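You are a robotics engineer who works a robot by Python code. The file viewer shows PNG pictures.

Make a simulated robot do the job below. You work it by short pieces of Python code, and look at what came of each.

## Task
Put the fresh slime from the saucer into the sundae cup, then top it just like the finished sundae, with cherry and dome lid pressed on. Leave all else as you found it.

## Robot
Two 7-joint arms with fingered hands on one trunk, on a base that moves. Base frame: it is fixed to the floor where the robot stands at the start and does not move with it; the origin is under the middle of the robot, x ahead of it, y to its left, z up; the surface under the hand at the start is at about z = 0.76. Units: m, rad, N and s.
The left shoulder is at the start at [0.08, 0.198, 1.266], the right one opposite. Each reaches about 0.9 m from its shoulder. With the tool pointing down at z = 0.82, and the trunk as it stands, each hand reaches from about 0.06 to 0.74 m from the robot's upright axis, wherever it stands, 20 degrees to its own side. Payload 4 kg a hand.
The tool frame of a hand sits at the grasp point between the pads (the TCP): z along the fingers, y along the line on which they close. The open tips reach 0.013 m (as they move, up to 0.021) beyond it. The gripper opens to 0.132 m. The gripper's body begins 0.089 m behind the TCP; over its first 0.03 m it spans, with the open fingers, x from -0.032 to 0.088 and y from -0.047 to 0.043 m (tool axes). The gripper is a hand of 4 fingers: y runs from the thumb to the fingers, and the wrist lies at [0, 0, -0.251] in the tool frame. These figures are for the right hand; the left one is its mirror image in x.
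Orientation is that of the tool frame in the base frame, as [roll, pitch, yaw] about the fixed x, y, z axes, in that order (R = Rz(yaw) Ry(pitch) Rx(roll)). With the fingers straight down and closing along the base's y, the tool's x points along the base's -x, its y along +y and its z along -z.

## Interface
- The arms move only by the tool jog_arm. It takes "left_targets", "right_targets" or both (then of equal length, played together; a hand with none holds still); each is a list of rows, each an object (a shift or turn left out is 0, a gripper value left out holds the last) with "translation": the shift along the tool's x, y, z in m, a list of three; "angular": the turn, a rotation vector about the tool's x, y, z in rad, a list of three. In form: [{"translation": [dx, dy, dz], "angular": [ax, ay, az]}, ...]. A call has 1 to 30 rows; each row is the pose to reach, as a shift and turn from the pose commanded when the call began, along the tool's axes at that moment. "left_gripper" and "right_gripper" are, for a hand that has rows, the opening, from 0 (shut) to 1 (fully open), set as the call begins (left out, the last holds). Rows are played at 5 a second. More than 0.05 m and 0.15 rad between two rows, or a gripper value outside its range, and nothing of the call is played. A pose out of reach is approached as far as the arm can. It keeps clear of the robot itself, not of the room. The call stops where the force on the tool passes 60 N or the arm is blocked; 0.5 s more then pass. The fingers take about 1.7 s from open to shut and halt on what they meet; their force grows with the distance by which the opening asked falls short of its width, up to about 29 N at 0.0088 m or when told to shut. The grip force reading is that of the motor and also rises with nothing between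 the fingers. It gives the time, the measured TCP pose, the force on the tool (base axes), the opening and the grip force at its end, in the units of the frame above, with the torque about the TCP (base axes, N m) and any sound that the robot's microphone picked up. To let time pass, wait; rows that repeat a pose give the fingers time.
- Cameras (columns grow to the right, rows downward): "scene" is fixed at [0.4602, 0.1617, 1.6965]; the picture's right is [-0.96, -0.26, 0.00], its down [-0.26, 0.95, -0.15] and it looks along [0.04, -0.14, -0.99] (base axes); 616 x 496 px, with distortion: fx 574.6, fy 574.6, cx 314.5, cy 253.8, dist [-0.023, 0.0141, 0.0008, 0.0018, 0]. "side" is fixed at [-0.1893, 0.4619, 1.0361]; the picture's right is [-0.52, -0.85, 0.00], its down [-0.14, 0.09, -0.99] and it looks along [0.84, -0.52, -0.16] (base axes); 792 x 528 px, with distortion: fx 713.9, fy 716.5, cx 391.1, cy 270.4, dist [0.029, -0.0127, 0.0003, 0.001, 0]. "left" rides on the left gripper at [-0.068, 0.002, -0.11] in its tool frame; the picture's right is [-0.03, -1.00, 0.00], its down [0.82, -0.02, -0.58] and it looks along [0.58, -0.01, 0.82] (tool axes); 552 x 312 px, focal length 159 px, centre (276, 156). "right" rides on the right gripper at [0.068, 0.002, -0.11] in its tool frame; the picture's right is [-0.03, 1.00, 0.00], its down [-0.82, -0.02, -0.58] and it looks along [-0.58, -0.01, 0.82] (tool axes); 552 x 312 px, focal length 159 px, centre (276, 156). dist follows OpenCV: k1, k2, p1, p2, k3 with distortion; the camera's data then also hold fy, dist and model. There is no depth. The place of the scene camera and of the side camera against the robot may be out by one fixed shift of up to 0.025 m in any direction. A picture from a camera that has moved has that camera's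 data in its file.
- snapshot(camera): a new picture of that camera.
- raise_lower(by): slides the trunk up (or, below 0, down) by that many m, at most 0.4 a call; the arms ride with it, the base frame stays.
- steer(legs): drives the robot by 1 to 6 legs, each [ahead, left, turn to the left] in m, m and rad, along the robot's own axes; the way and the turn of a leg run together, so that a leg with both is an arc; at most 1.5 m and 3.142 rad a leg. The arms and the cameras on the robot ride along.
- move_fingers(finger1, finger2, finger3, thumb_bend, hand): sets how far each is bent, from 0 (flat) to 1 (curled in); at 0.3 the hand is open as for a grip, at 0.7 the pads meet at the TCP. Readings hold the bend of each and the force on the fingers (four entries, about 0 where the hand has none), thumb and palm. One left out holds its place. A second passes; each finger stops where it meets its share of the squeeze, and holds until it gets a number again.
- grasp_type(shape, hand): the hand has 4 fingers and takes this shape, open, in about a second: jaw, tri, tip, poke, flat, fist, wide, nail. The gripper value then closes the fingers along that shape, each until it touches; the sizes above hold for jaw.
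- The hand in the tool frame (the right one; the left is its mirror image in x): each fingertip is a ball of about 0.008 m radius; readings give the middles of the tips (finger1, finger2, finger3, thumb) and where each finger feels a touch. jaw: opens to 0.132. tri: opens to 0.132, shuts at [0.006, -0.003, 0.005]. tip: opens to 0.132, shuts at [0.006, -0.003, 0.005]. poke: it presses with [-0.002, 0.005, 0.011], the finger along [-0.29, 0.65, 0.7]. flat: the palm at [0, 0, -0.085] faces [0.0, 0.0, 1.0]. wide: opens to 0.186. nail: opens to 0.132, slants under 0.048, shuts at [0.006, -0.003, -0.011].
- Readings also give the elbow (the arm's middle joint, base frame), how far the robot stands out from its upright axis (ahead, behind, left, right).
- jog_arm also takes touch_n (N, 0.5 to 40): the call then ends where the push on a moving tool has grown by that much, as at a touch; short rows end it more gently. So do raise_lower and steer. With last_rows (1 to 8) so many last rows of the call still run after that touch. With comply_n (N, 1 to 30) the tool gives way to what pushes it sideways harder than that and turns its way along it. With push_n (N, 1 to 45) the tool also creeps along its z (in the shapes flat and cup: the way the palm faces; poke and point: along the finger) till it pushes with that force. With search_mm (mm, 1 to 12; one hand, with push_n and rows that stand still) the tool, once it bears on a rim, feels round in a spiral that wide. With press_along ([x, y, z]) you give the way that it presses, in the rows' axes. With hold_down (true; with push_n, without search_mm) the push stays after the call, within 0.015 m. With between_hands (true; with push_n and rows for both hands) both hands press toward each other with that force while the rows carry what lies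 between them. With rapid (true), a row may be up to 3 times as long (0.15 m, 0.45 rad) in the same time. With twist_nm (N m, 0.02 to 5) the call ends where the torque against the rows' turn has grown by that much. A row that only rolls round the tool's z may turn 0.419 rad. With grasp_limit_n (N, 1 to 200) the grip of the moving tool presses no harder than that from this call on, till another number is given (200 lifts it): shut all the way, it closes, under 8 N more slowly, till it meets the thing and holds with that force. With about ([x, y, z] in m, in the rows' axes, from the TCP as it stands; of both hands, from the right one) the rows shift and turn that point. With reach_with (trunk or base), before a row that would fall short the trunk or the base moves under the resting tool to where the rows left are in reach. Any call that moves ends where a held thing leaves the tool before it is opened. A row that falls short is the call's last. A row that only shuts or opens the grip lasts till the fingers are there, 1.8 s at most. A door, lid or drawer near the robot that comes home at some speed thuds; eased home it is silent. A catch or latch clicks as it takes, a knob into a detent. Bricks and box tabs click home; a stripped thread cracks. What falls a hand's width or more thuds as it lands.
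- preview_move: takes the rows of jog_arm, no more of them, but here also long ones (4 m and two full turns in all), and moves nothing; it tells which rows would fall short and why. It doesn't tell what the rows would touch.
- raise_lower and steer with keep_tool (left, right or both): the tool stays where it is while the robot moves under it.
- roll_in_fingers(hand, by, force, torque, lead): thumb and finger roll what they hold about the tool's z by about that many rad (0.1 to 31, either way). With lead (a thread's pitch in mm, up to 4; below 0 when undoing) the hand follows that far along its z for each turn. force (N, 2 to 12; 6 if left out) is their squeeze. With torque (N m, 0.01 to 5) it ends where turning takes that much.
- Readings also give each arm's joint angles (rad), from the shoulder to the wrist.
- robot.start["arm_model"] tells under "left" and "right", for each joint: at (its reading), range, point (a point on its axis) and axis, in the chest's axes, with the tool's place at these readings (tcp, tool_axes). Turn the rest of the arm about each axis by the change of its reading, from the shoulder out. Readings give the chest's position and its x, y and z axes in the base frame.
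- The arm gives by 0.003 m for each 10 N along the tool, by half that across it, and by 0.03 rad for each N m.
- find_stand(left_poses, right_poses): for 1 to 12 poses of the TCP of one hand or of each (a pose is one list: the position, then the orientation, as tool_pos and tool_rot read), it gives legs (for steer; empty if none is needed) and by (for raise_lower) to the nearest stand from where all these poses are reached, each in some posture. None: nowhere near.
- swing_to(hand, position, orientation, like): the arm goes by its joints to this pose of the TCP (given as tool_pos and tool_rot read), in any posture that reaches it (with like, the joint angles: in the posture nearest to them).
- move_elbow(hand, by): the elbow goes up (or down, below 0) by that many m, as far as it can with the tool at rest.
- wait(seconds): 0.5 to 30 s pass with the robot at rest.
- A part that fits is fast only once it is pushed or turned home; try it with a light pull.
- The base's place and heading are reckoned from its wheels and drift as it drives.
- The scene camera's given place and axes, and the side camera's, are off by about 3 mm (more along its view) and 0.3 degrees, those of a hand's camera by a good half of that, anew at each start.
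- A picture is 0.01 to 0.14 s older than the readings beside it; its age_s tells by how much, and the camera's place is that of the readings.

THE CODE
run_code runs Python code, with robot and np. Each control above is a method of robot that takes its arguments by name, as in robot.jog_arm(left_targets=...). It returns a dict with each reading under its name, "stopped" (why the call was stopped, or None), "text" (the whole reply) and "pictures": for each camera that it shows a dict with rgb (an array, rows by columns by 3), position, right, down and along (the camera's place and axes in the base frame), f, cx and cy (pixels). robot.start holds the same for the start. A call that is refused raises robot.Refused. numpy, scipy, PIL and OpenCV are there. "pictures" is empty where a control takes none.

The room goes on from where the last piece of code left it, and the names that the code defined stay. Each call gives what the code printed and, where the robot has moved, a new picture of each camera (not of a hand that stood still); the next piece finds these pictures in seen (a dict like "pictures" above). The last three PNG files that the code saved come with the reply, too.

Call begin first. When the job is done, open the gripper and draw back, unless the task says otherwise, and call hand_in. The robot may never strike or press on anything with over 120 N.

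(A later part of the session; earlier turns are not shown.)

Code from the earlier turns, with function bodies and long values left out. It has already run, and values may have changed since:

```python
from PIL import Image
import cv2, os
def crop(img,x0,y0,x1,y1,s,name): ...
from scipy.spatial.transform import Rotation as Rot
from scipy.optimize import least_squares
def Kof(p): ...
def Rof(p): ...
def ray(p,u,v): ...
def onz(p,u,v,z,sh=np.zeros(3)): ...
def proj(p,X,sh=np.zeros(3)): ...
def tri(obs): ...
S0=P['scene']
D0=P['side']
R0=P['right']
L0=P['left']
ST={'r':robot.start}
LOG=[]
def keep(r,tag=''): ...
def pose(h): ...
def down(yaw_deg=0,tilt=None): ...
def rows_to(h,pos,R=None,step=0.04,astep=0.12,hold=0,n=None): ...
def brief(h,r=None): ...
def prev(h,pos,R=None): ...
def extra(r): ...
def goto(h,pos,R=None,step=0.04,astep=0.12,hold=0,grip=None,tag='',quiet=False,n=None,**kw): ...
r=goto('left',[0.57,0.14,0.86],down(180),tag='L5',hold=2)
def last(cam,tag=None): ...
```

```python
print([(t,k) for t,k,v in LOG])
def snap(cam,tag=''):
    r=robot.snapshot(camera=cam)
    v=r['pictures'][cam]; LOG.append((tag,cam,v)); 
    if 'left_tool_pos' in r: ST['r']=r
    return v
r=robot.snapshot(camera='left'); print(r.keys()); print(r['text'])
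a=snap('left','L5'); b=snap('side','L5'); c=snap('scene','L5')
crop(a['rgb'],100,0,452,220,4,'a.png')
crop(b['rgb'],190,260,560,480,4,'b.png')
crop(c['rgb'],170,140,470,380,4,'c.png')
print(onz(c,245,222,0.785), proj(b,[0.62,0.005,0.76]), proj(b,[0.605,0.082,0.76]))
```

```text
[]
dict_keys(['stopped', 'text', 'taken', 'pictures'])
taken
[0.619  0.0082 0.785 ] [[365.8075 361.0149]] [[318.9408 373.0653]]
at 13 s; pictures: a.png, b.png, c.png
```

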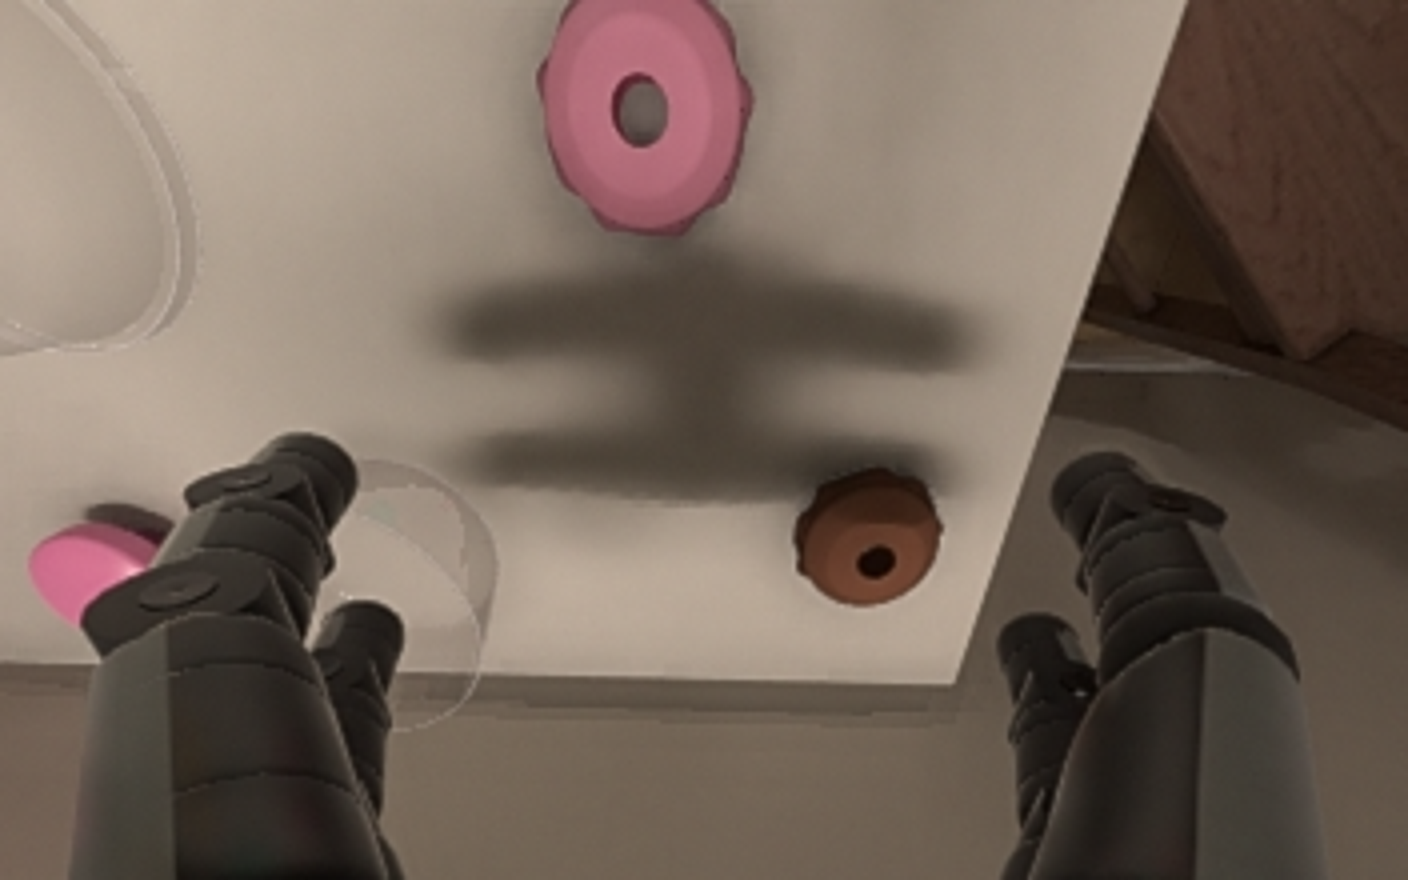

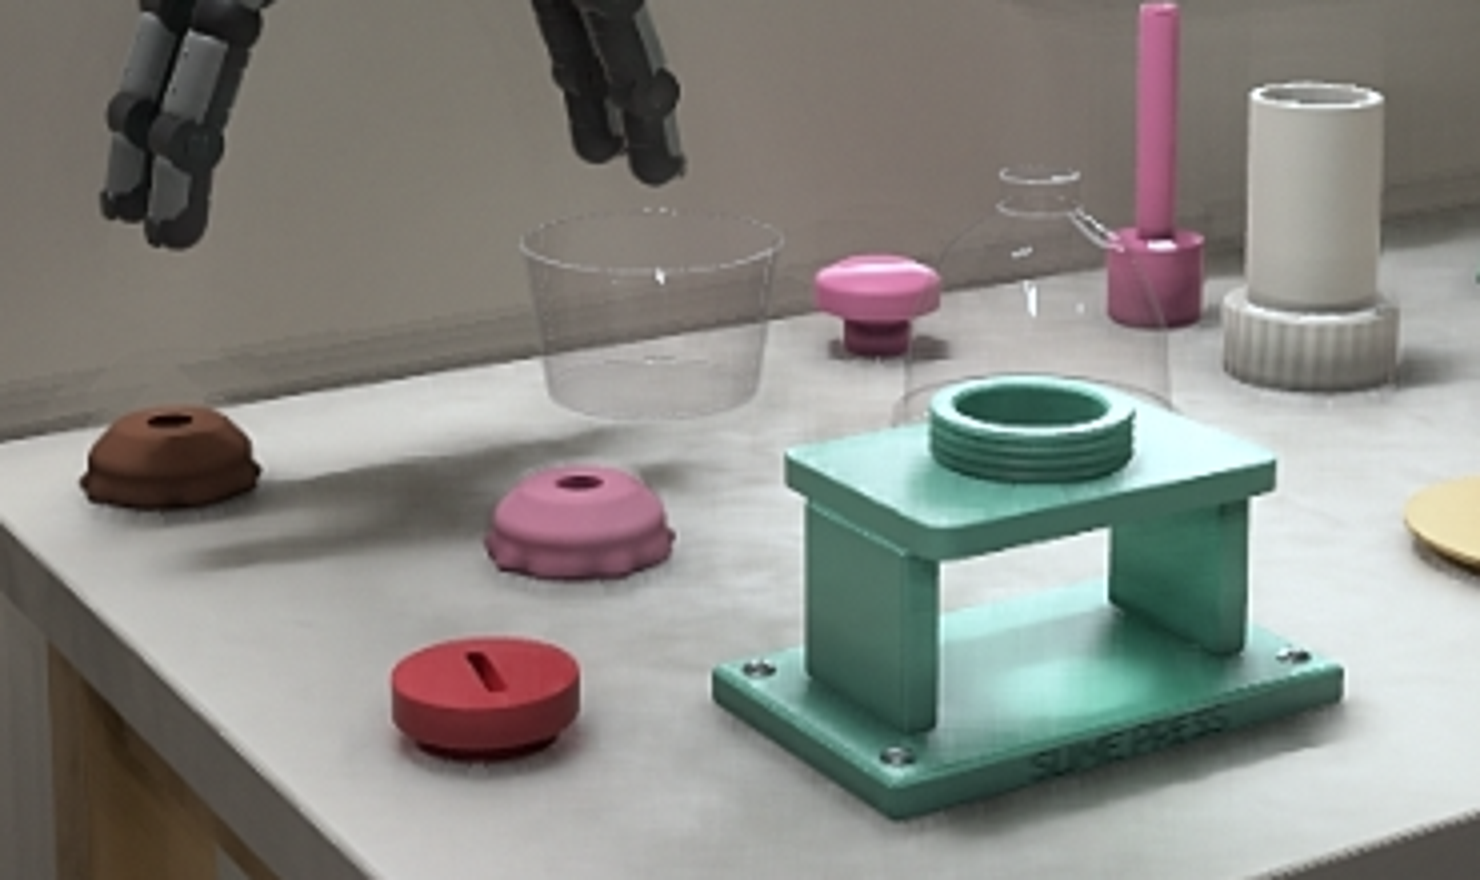

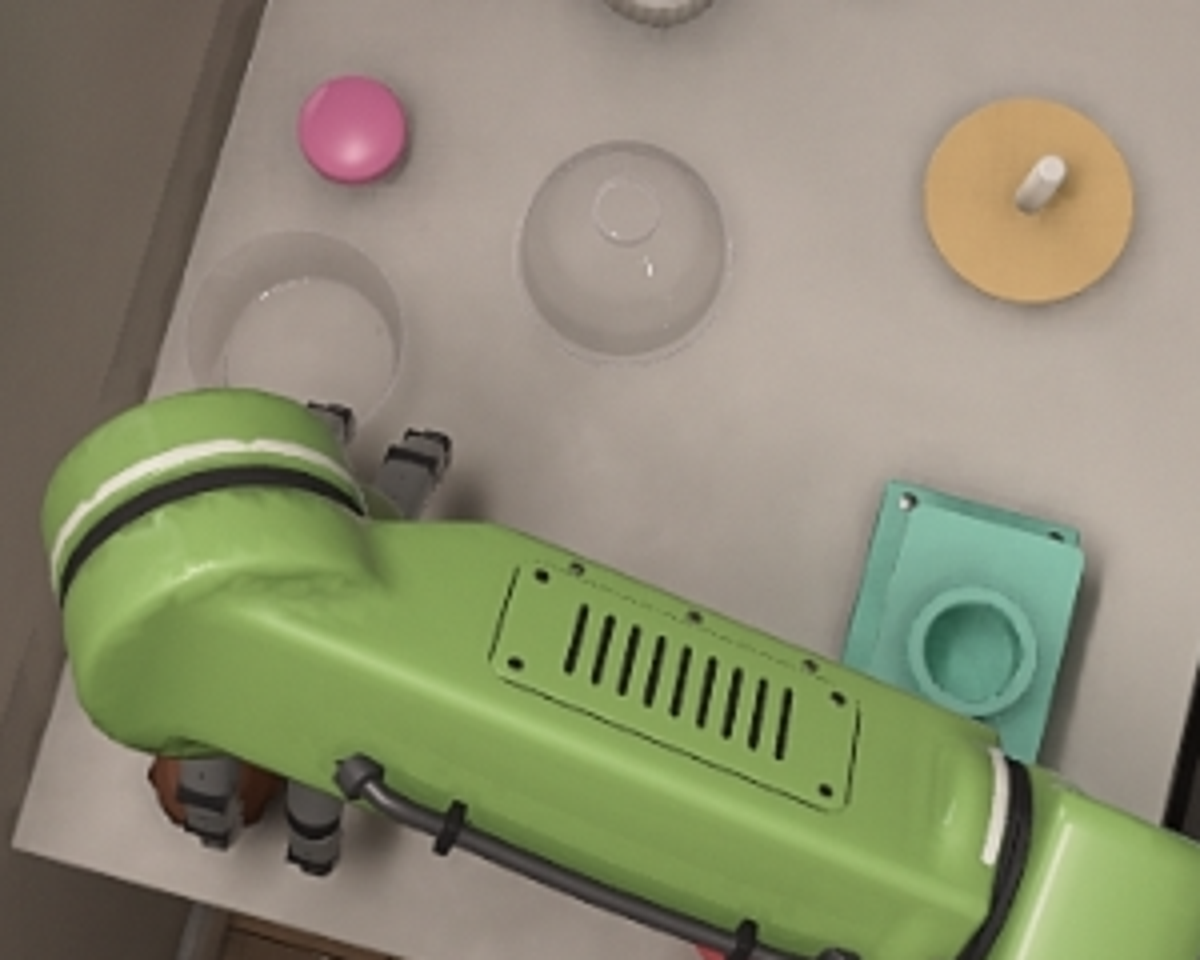

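```python
for tag,p,yaw in [('L6',[0.56,0.05,0.89],180),('L7',[0.48,0.08,0.90],180),('L8',[0.50,0.08,0.90],120)]:
    goto('left',p,down(yaw),hold=2); snap('left',tag)
ims=[cv2.resize(last('left',t)['rgb'][0:200,40:512],None,fx=3,fy=3,interpolation=cv2.INTER_CUBIC) for t in ['L6','L7','L8']]
for im,n in zip(ims,'abc'): Image.fromarray(im).save(n+'.png')
```

```text
left t=14.2 pos [0.5591 0.0497 0.8911] rot [-3.137, -0.003, -0.004] F [0.5, 1.1, 0.3] T [0.01, -0.04, -0.03] w 0.1322 g 0.0 stop None
  > left joints allow a turn about the tool's z of: [4.189, -1.92]
left t=15.4 pos [0.481  0.0805 0.8998] rot [3.141, 0.006, -0.004] F [0.6, 0.0, -0.1] T [0.0, -0.02, 0.01] w 0.1322 g 0.0 stop None
  > left joints allow a turn about the tool's z of: [4.189, -2.269]
left t=17.6 pos [0.5    0.0788 0.9001] rot [3.137, 0.0, -1.043] F [-0.3, 0.1, 0.7] T [0.0, -0.01, 0.03] w 0.1322 g 0.0 stop None
  > left joints allow a turn about the tool's z of: [3.142, -3.316]
at 18 s; pictures: scene, left, side, a.png, b.png, c.png
```

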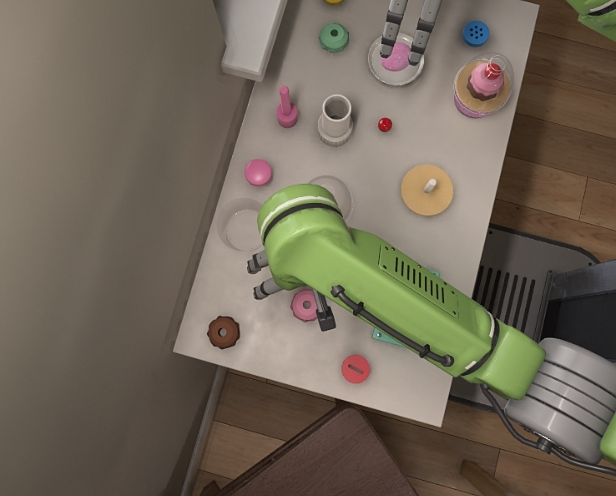

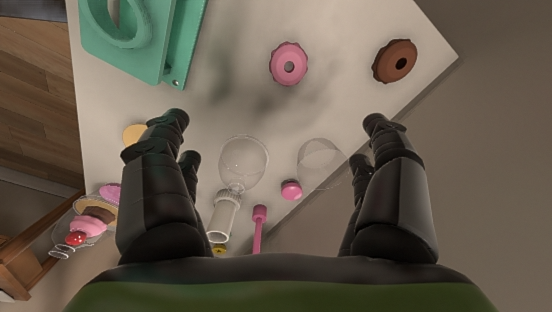

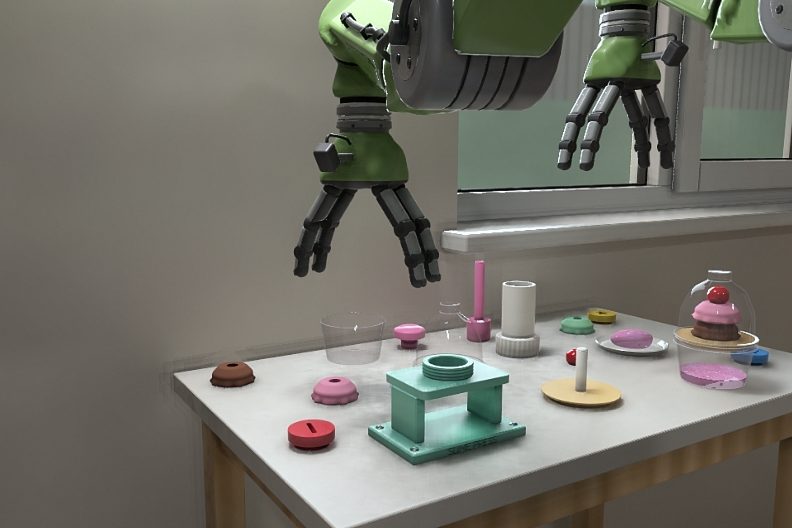

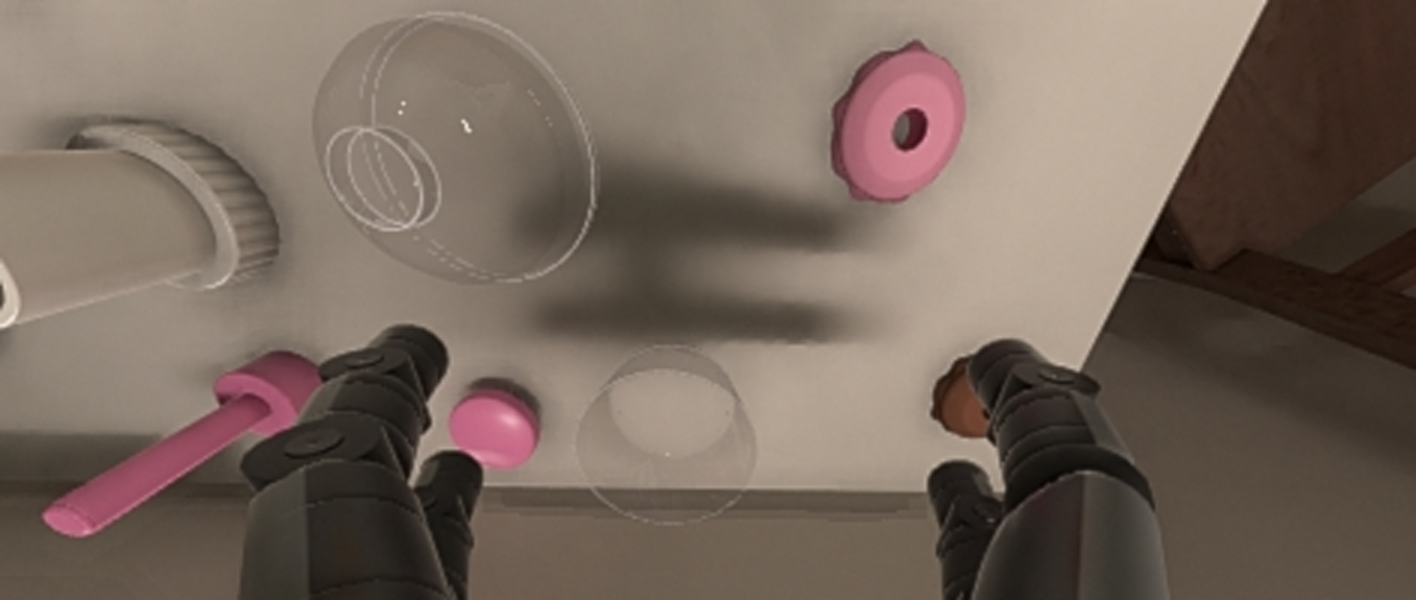

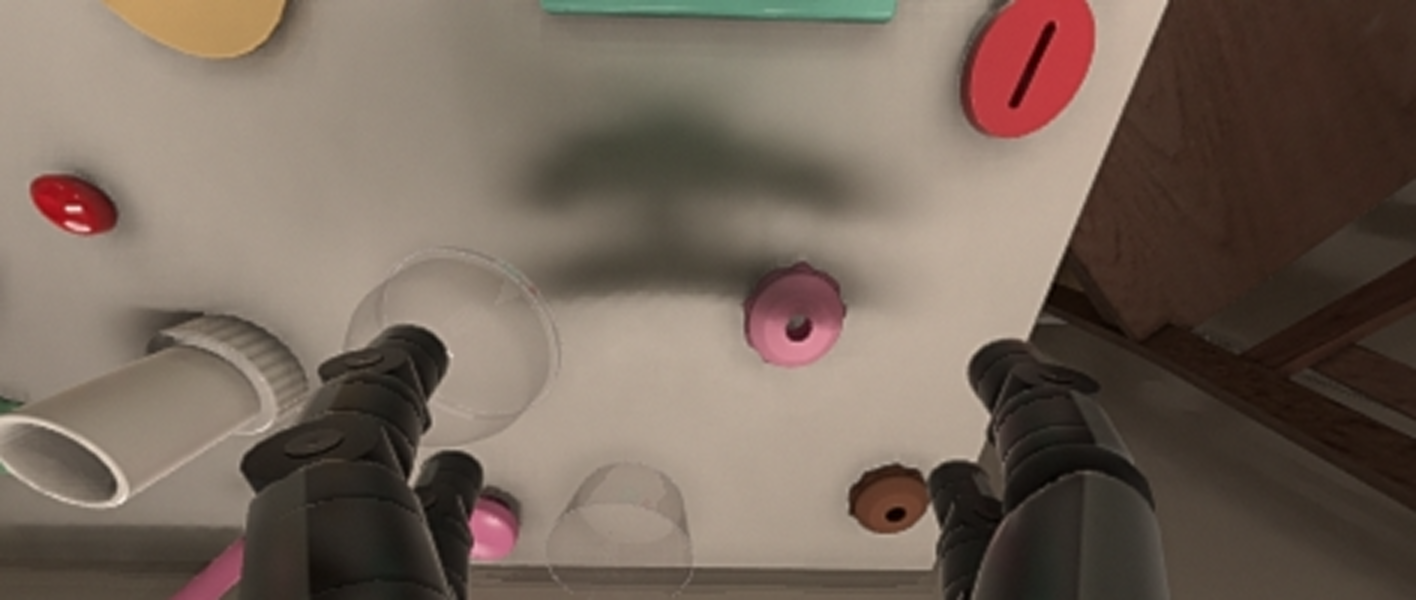

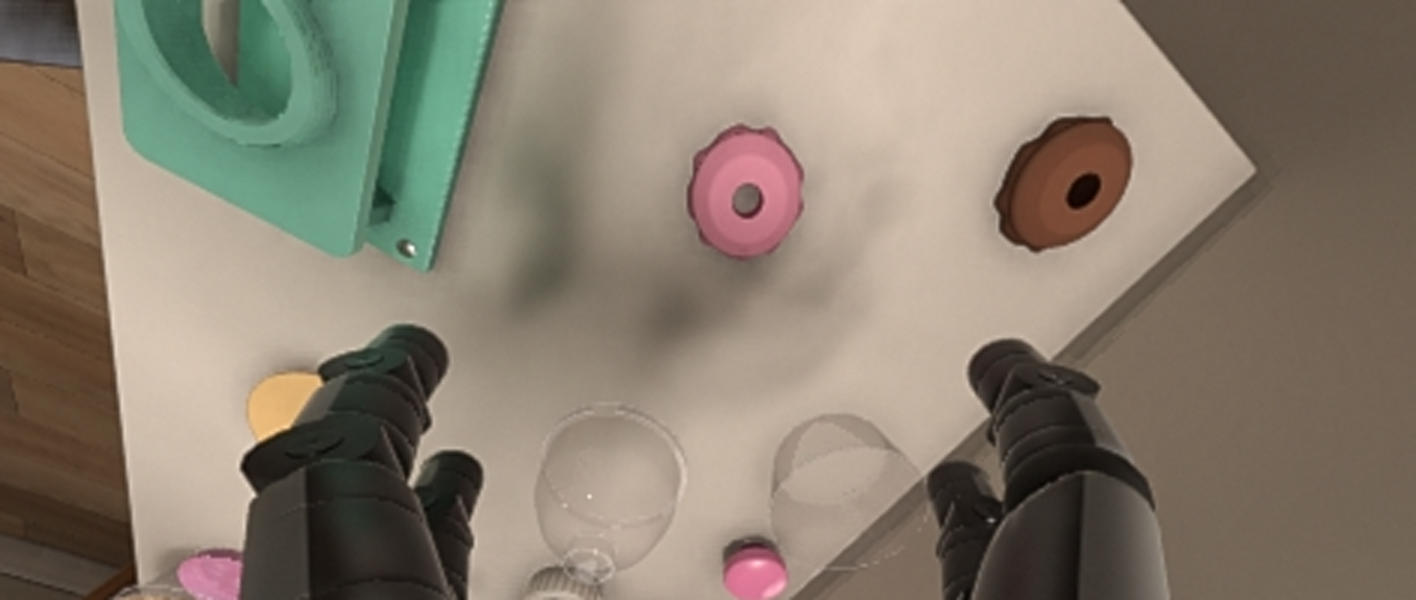

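```python
goto('left',[0.42,0.30,0.97],down(180))
snap('scene','clear');snap('side','clear')
for tag,p,yaw in [('R2',[0.33,-0.20,0.95],-90),('R3',[0.36,-0.13,0.90],-90),('R4',[0.42,-0.18,0.92],0)]:
    goto('right',p,down(yaw),hold=2); snap('right',tag)
ims=[cv2.resize(last('right',t)['rgb'][0:260,40:512],None,fx=3,fy=3,interpolation=cv2.INTER_CUBIC) for t in ['R2','R3','R4']]
for im,n in zip(ims,'abc'): Image.fromarray(im).save(n+'.png')
```

```text
left t=19.9 pos [0.4197 0.3004 0.9705] rot [3.137, -0.01, -0.002] F [-0.1, -0.3, 0.4] T [-0.01, -0.01, 0.02] w 0.1322 g 0.2 stop None
  > left joints allow a turn about the tool's z of: [3.316, -2.967]
right t=23.4 pos [ 0.331  -0.2013  0.9492] rot [3.137, 0.005, 1.571] F [0.2, 0.8, -0.1] T [0.03, -0.02, -0.01] w 0.1316 g 0.1 stop None
  > right joints allow a turn about the tool's z of: [1.047, -5.236]
right t=24.6 pos [ 0.3601 -0.1284  0.9003] rot [3.141, -0.001, 1.571] F [-0.1, 0.3, -0.3] T [0.03, -0.02, 0.04] w 0.1316 g 0.0 stop None
  > right joints allow a turn about the tool's z of: [0.873, -5.585]
right t=27.8 pos [ 0.4187 -0.1801  0.9198] rot [3.135, -0.009, -3.139] F [-0.5, 0.9, -0.7] T [0.0, -0.01, -0.02] w 0.1316 g 0.0 stop None
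  > right joints allow a turn about the tool's z of: [2.618, -3.84]
at 28 s; pictures: scene, right, left, side, a.png, b.png, c.png
```

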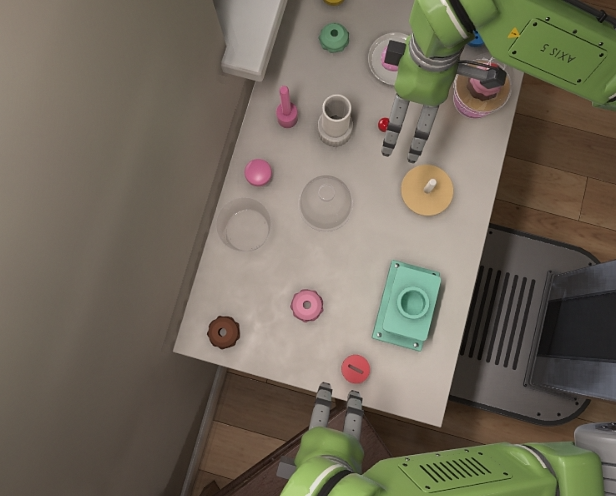

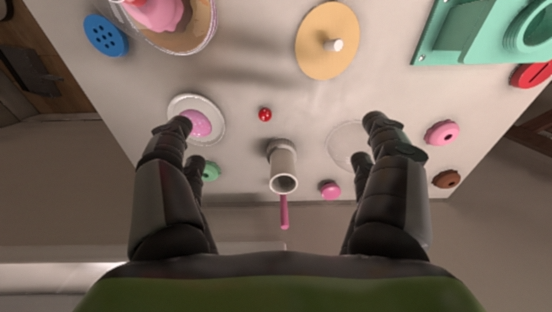

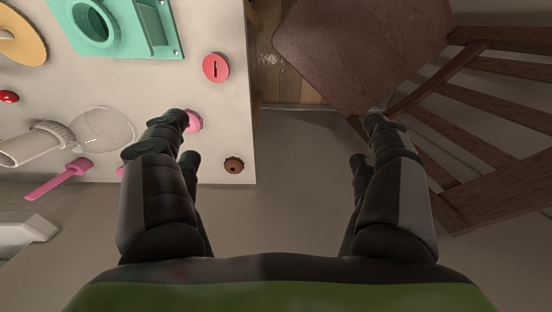

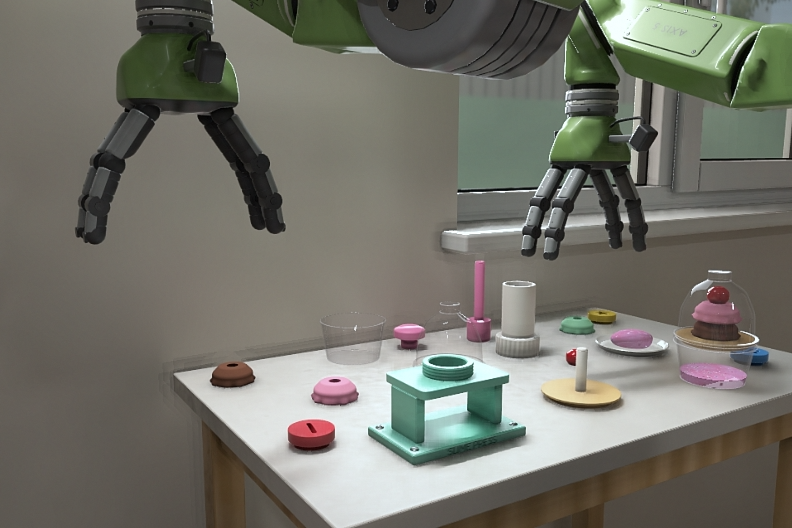

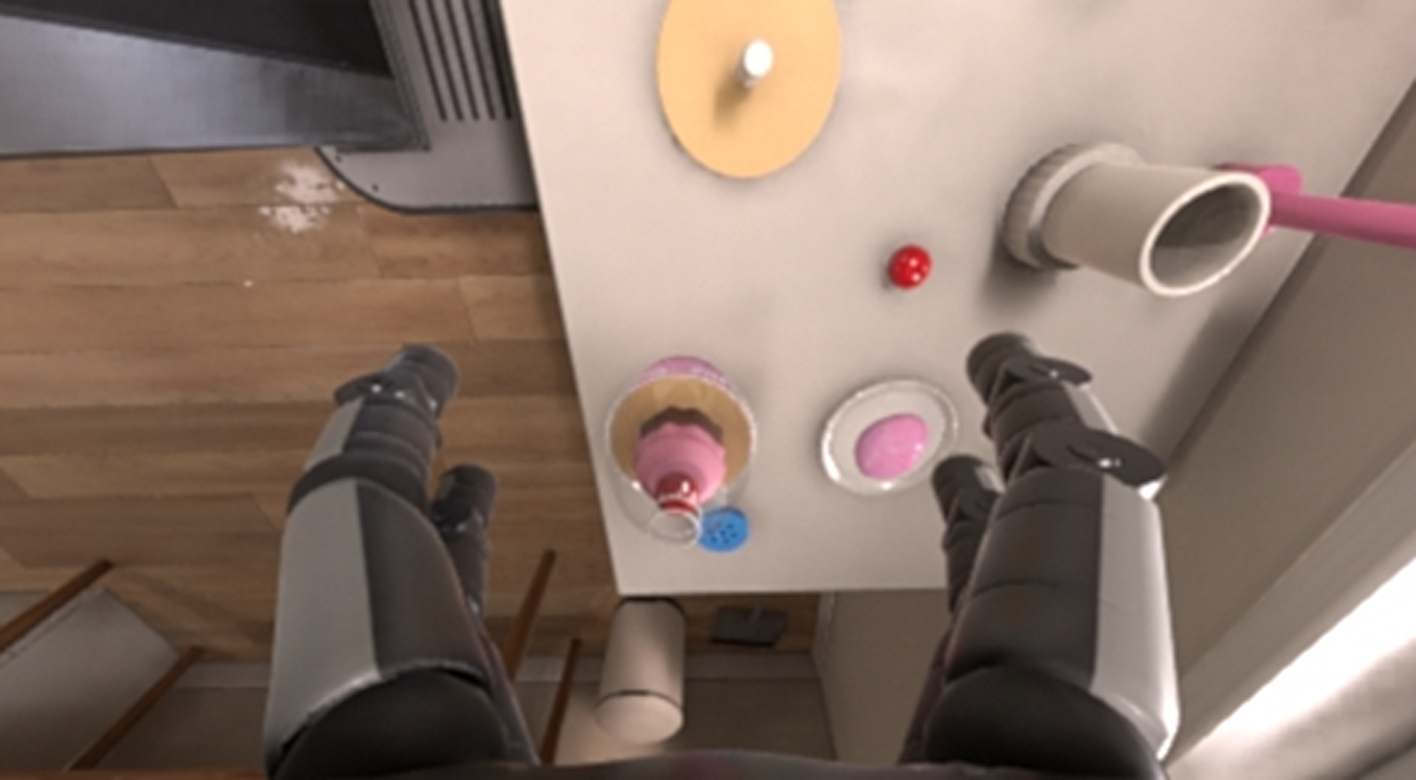

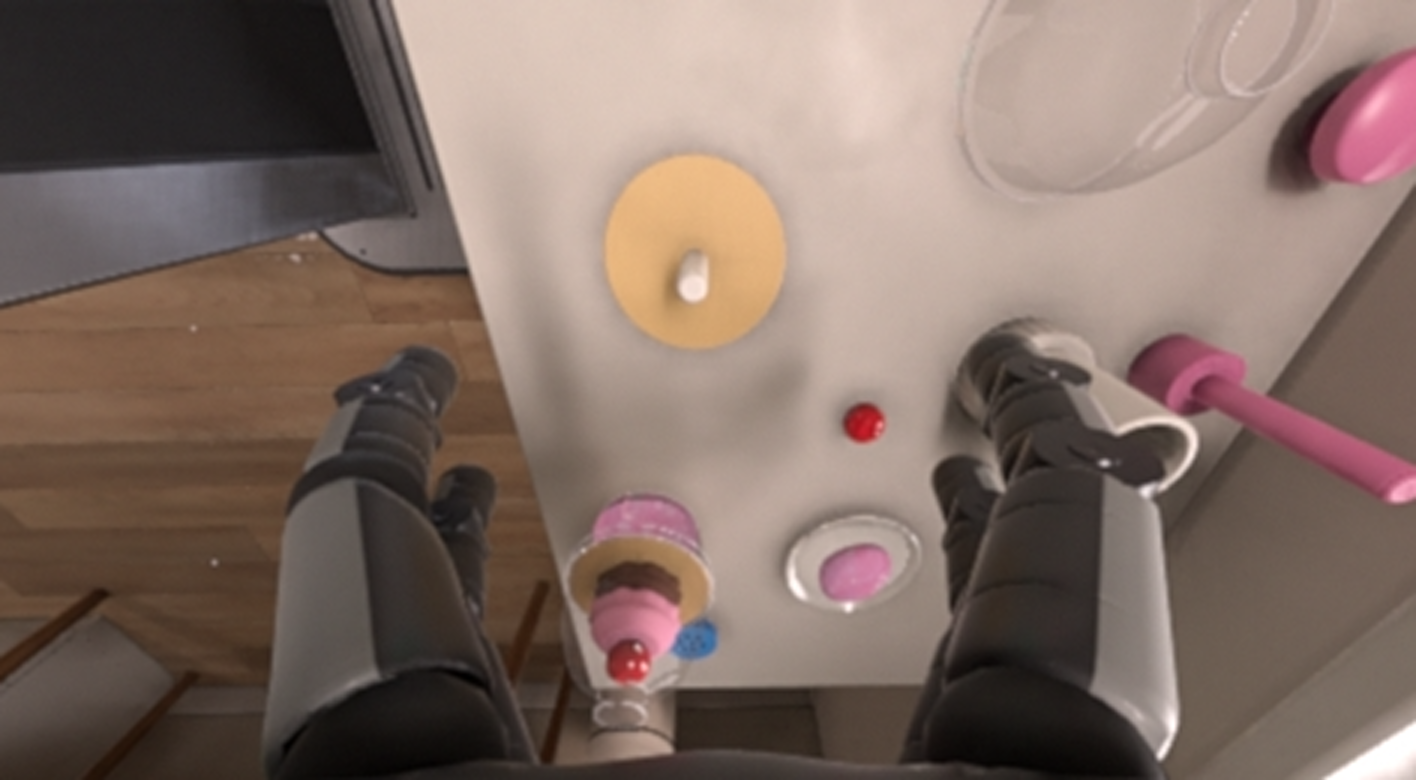

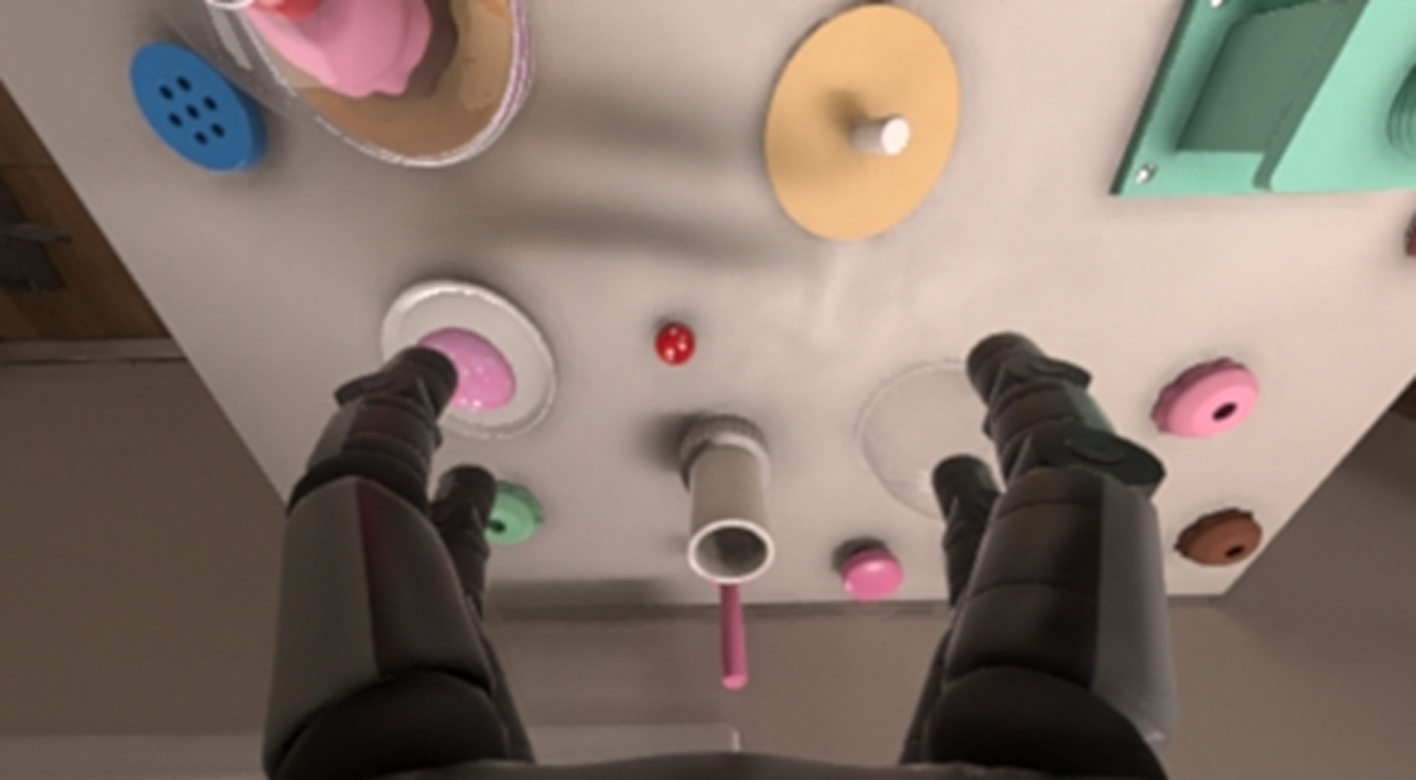

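```python
PIC={'R0':('right',R0),'L0':('left',L0),'S0':('scene',S0),'D0':('side',D0)}
for t in ['L5','L6','L7','L8']: PIC[t]=('left',last('left',t))
for t in ['R2','R3','R4']: PIC[t]=('right',last('right',t))
def c3(X,Y): return (40+X/3,Y/3)
def f3(X,Y): return (X/3,Y/3)
def l5(X,Y): return (100+X/4,Y/4)
def sa(X,Y): return (170+X/4,Y/4)
def sb(X,Y): return (170+X/4,220+Y/4)
def da(X,Y): return (540+X/5,250+Y/5)
def db(X,Y): return (190+X/4,260+Y/4)
OBS={
'cherry':dict(R0=f3(981,283),R2=c3(909.5,267),R3=c3(864.5,423),R4=c3(675.5,343.5),L7=c3(73.5,204.5),L0=f3(1572,139),S0=sa(860.5,499),D0=da(171.5,535.5)),
'post':dict(R2=c3(757,57),R3=c3(692.5,285),R4=c3(896,134),L0=f3(1304,399),S0=sa(1050,729),D0=da(210,493)),
'pink':dict(L5=l5(639.5,111),L6=c3(909.5,129),L7=c3(797.5,328),L8=c3(747.5,200),R4=c3(1224.5,411),R0=f3(1628,368),S0=sb(547.5,339.5),D0=db(579,482)),
'brown':dict(L5=l5(876,562.5),L7=c3(895,514),L8=c3(1083.5,190.5),R4=c3(1235,550),S0=sb(209,449),D0=db(170.5,420)),
'green':dict(R0=f3(735,506),R4=c3(497,526),S0=sa(657,132),D0=da(187,341)),
'barrel':dict(R2=c3(1204,232),R4=c3(730.5,550.5),L7=c3(60,460),S0=sa(667,432),D0=db(1316,96)),
'corner':dict(L5=l5(955,683),L8=c3(1256,168),R4=c3(1222,594),S0=sb(13,525),D0=(174,373)),
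'plunger':dict(L6=c3(68,520),R3=c3(1400,485),R4=c3(734,682),S0=sa(457,358),D0=db(1159,8)),
'red':dict(L0=f3(597,261),L7=c3(1033,64),S0=sb(743,596),D0=db(484,671)),
'scherry':dict(R3=c3(628,662),S0=sa(1290,284),D0=da(890,224)),
'dometop':dict(L6=c3(374,179),L8=c3(588,566),S0=sa(626,769),D0=db(1039,175),R0=f3(1392,473)),
}
CAL={k:np.zeros(6) for k in ['left','right','scene','side']}
def cor(cam,p,c=None):
    c=CAL[cam] if c is None else c
    R=Rof(p); q=dict(p)
    q['position']=p['position']+R.T@c[:3]
    R2=Rot.from_rotvec(c[3:]).as_matrix()@R
    q['right'],q['down'],q['along']=R2
    return q
def ba():
    names=list(OBS); cams=list(CAL)
    X0=[tri([(PIC[t][1],*uv) for t,uv in OBS[n].items()])[0] for n in names]
    x0=np.concatenate([np.zeros(24),np.ravel(X0)])
    def res(x,verbose=False):
        out=[]
        C={k:x[6*i:6*i+6] for i,k in enumerate(cams)}
        Q={t:cor(c,p,C[c]) for t,(c,p) in PIC.items()}
        for i,n in enumerate(names):
            X=x[24+3*i:27+3*i]; e={}
            for t,uv in OBS[n].items():
                d=proj(Q[t],X)[0]-uv; out+=list(d/0.5); e[t]=tuple(np.round(d,1))
            if verbose: print(n,X,' '.join('%s(%.1f,%.1f)'%(t,*d) for t,d in e.items()))
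        for k in cams:
            s=(0.002,0.005) if k in('left','right') else (0.015,0.006)
            out+=list(C[k][:3]/s[0])+list(C[k][3:]/s[1])
        return np.array(out)
    s=least_squares(res,x0,loss='soft_l1'); res(s.x,True)
    for i,k in enumerate(cams): CAL[k]=s.x[6*i:6*i+6]; print(k,CAL[k])
    return {n:s.x[24+3*i:27+3*i] for i,n in enumerate(names)}
PT=ba()
print(cor('scene',S0)['position']-S0['position'],cor('side',D0)['position']-D0['position'])
```

```text
cherry [ 0.4479 -0.2005  0.7693] R0(-0.0,0.7) R2(-0.0,-0.1) R3(-0.3,-0.5) R4(-0.1,-0.0) L7(0.2,-0.2) L0(0.0,0.1) S0(-0.3,-0.1) D0(0.5,-0.4)
post [ 0.3533 -0.1107  0.8153] R2(0.4,-0.2) R3(-0.1,0.0) R4(-0.3,-0.3) L0(0.1,0.1) S0(0.3,-0.2) D0(-0.5,0.2)
pink [0.4931 0.1238 0.7802] L5(-1.3,-0.6) L6(0.2,0.4) L7(0.6,-0.3) L8(0.6,0.0) R4(0.1,-0.4) R0(-0.2,0.3) S0(-0.0,-0.1) D0(-0.1,-0.0)
brown [0.6099 0.2002 0.7802] L5(-0.8,-0.0) L7(0.5,-0.3) L8(0.1,0.0) R4(0.1,-0.1) S0(-0.1,-0.2) D0(-0.2,-0.1)
green [ 0.5708 -0.3317  0.7796] R0(-0.2,0.3) R4(-0.0,-0.2) S0(0.2,0.1) D0(-0.2,0.0)
barrel [ 0.5263 -0.1718  0.8549] R2(-0.5,1.2) R4(0.8,0.1) L7(-0.0,0.5) S0(0.1,0.5) D0(-0.4,0.0)
corner [0.6798 0.2513 0.7602] L5(-0.9,0.2) L8(0.0,0.2) R4(0.9,-0.9) S0(-0.1,0.3) D0(-0.0,0.1)
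plunger [ 0.6088 -0.1719  0.8742] L6(0.0,0.0) R3(0.3,0.0) R4(-0.1,-1.1) S0(-0.2,0.1) D0(0.5,-0.0)
red [0.3934 0.1998 0.7749] L0(-0.3,0.3) L7(-0.2,0.0) S0(-0.2,0.0) D0(0.1,0.0)
scherry [ 0.3131 -0.2886  0.8641] R3(-0.1,0.0) S0(-0.1,0.0) D0(0.0,-0.0)
dometop [ 0.5073 -0.0444  0.8453] L6(0.1,0.1) L8(0.1,-0.7) S0(0.4,-0.4) D0(0.5,0.1) R0(0.2,1.0)
left [-0.0005  0.0015  0.0023  0.0008 -0.0014 -0.0027]
right [-0.0018  0.0013  0.0001 -0.0037 -0.0012 -0.0001]
scene [-0.007   0.0064  0.0081  0.0063  0.003  -0.    ]
side [-0.0073  0.0085 -0.0032 -0.0011 -0.0015 -0.0009]
[ 0.0054  0.0068 -0.009 ] [-0.      0.0086 -0.0079]
at 28 s; pictures: none, as the robot has not moved
```

```python
from PIL import ImageDraw
def warp(cam,p,o,ex,ey,W,H,s=8,grid=10,lab=(0,0)):
    # image of plane: point = o + ex*(i/s mm) + ey*(j/s mm)
    q=cor(cam,p)
    I,J=np.meshgrid((np.arange(int(W*s))+.5)/s/1000,(np.arange(int(H*s))+.5)/s/1000)
    X=o+I.reshape(-1,1)*ex+J.reshape(-1,1)*ey
    uv=(proj(q,X)-0.5).astype(np.float32).reshape(I.shape+(2,))
    return cv2.remap(p['rgb'],uv[...,0],uv[...,1],cv2.INTER_CUBIC)
def elev(cam,p,xy,z0=0.75,z1=0.90,half=60,s=6,grid=True):
    q=cor(cam,p); d=np.array([xy[0],xy[1],0])-q['position']; d[2]=0; d/=np.linalg.norm(d)
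    ex=np.array([d[1],-d[0],0]); o=np.array([xy[0],xy[1],z1])-ex*half/1000
    im=Image.fromarray(warp(cam,p,o,ex,np.array([0,0,-1.]),2*half,(z1-z0)*1000,s)); D=ImageDraw.Draw(im,'RGBA')
    if grid:
        for z in range(int(np.ceil(z0*100-1e-6))*10,int(z1*1000)+1,10):
            y=(z1*1000-z)*s; D.line([0,y,im.width,y],fill=(0,255,255,60)); D.text((2,y-11),str(z),fill=(255,255,0))
        for r in range(-(half//10)*10,half+1,10):
            x=(half+r)*s; D.line([x,0,x,im.height],fill=(0,255,255,130 if r==0 else 60)); D.text((x+2,2),str(r),fill=(255,255,0))
    return im
def plan(cam,p,xy,z,half=50,s=6,circles=(),grid=True,gain=1):
    # seen from above, +x up, +y left
    o=np.array([xy[0]+half/1000,xy[1]+half/1000,z])
    a=warp(cam,p,o,np.array([0,-1.,0]),np.array([-1.,0,0]),2*half,2*half,s)
    if gain!=1:
        m=np.median(a.reshape(-1,3),0); a=np.clip((a-m)*gain+128,0,255).astype(np.uint8)
    im=Image.fromarray(a); D=ImageDraw.Draw(im,'RGBA')
    c=half*s
    if grid:
        for r in range(-(half//10)*10,half+1,10):
            x=(half+r)*s; D.line([x,0,x,im.height],fill=(0,255,255,110 if r==0 else 40)); D.text((x+2,2),'y%+d'%-r,fill=(255,255,0))
            D.line([0,x,im.width,x],fill=(0,255,255,110 if r==0 else 40)); D.text((2,x+2),'x%+d'%-r,fill=(255,255,0))
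    for r in circles:
        for a0 in range(0,360,20): D.arc([c-r*s,c-r*s,c+r*s,c+r*s],a0,a0+8,fill=(0,255,0,255))
    return im
def side_by(ims,name,cols=None):
    cols=cols or len(ims); w=max(i.width for i in ims); h=max(i.height for i in ims); rows=-(-len(ims)//cols)
    out=Image.new('RGB',(w*cols,h*rows))
    for k,i in enumerate(ims): out.paste(i,((k%cols)*w,(k//cols)*h))
    out.save(name)
Dc=last('side','clear'); Sc=last('scene','clear')
side_by([elev('side',Dc,PT['scherry']),elev('side',Dc,PT['dometop'])],'a.png')
cup0=onz(cor('scene',Sc),244,224,0.81); print(cup0)
side_by([elev('side',Dc,PT['post'],0.74,0.83),elev('side',Dc,cup0,0.74,0.83),elev('side',Dc,PT['pink'],0.74,0.83),elev('side',Dc,[0.455,-0.318],0.74,0.83)],'b.png',2)
side_by([plan('scene',Sc,cup0,0.81,circles=(42,),gain=3,s=5),plan('left',last('left','L6'),cup0,0.81,circles=(42,),gain=3,s=5),plan('left',last('left','L6'),cup0,0.76,circles=(34,),gain=3,s=5),plan('right',last('right','R3'),PT['post'],0.768,circles=(41,),s=5),plan('left',last('left','L6'),PT['dometop'],0.762,circles=(43,),gain=3,s=5),plan('left',last('left','L6'),PT['dometop'],0.845,circles=(12,),gain=3,s=5)],'c.png',3)
```

```text
[0.62   0.0304 0.81  ]
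at 28 s; pictures: a.png, b.png, c.png
```

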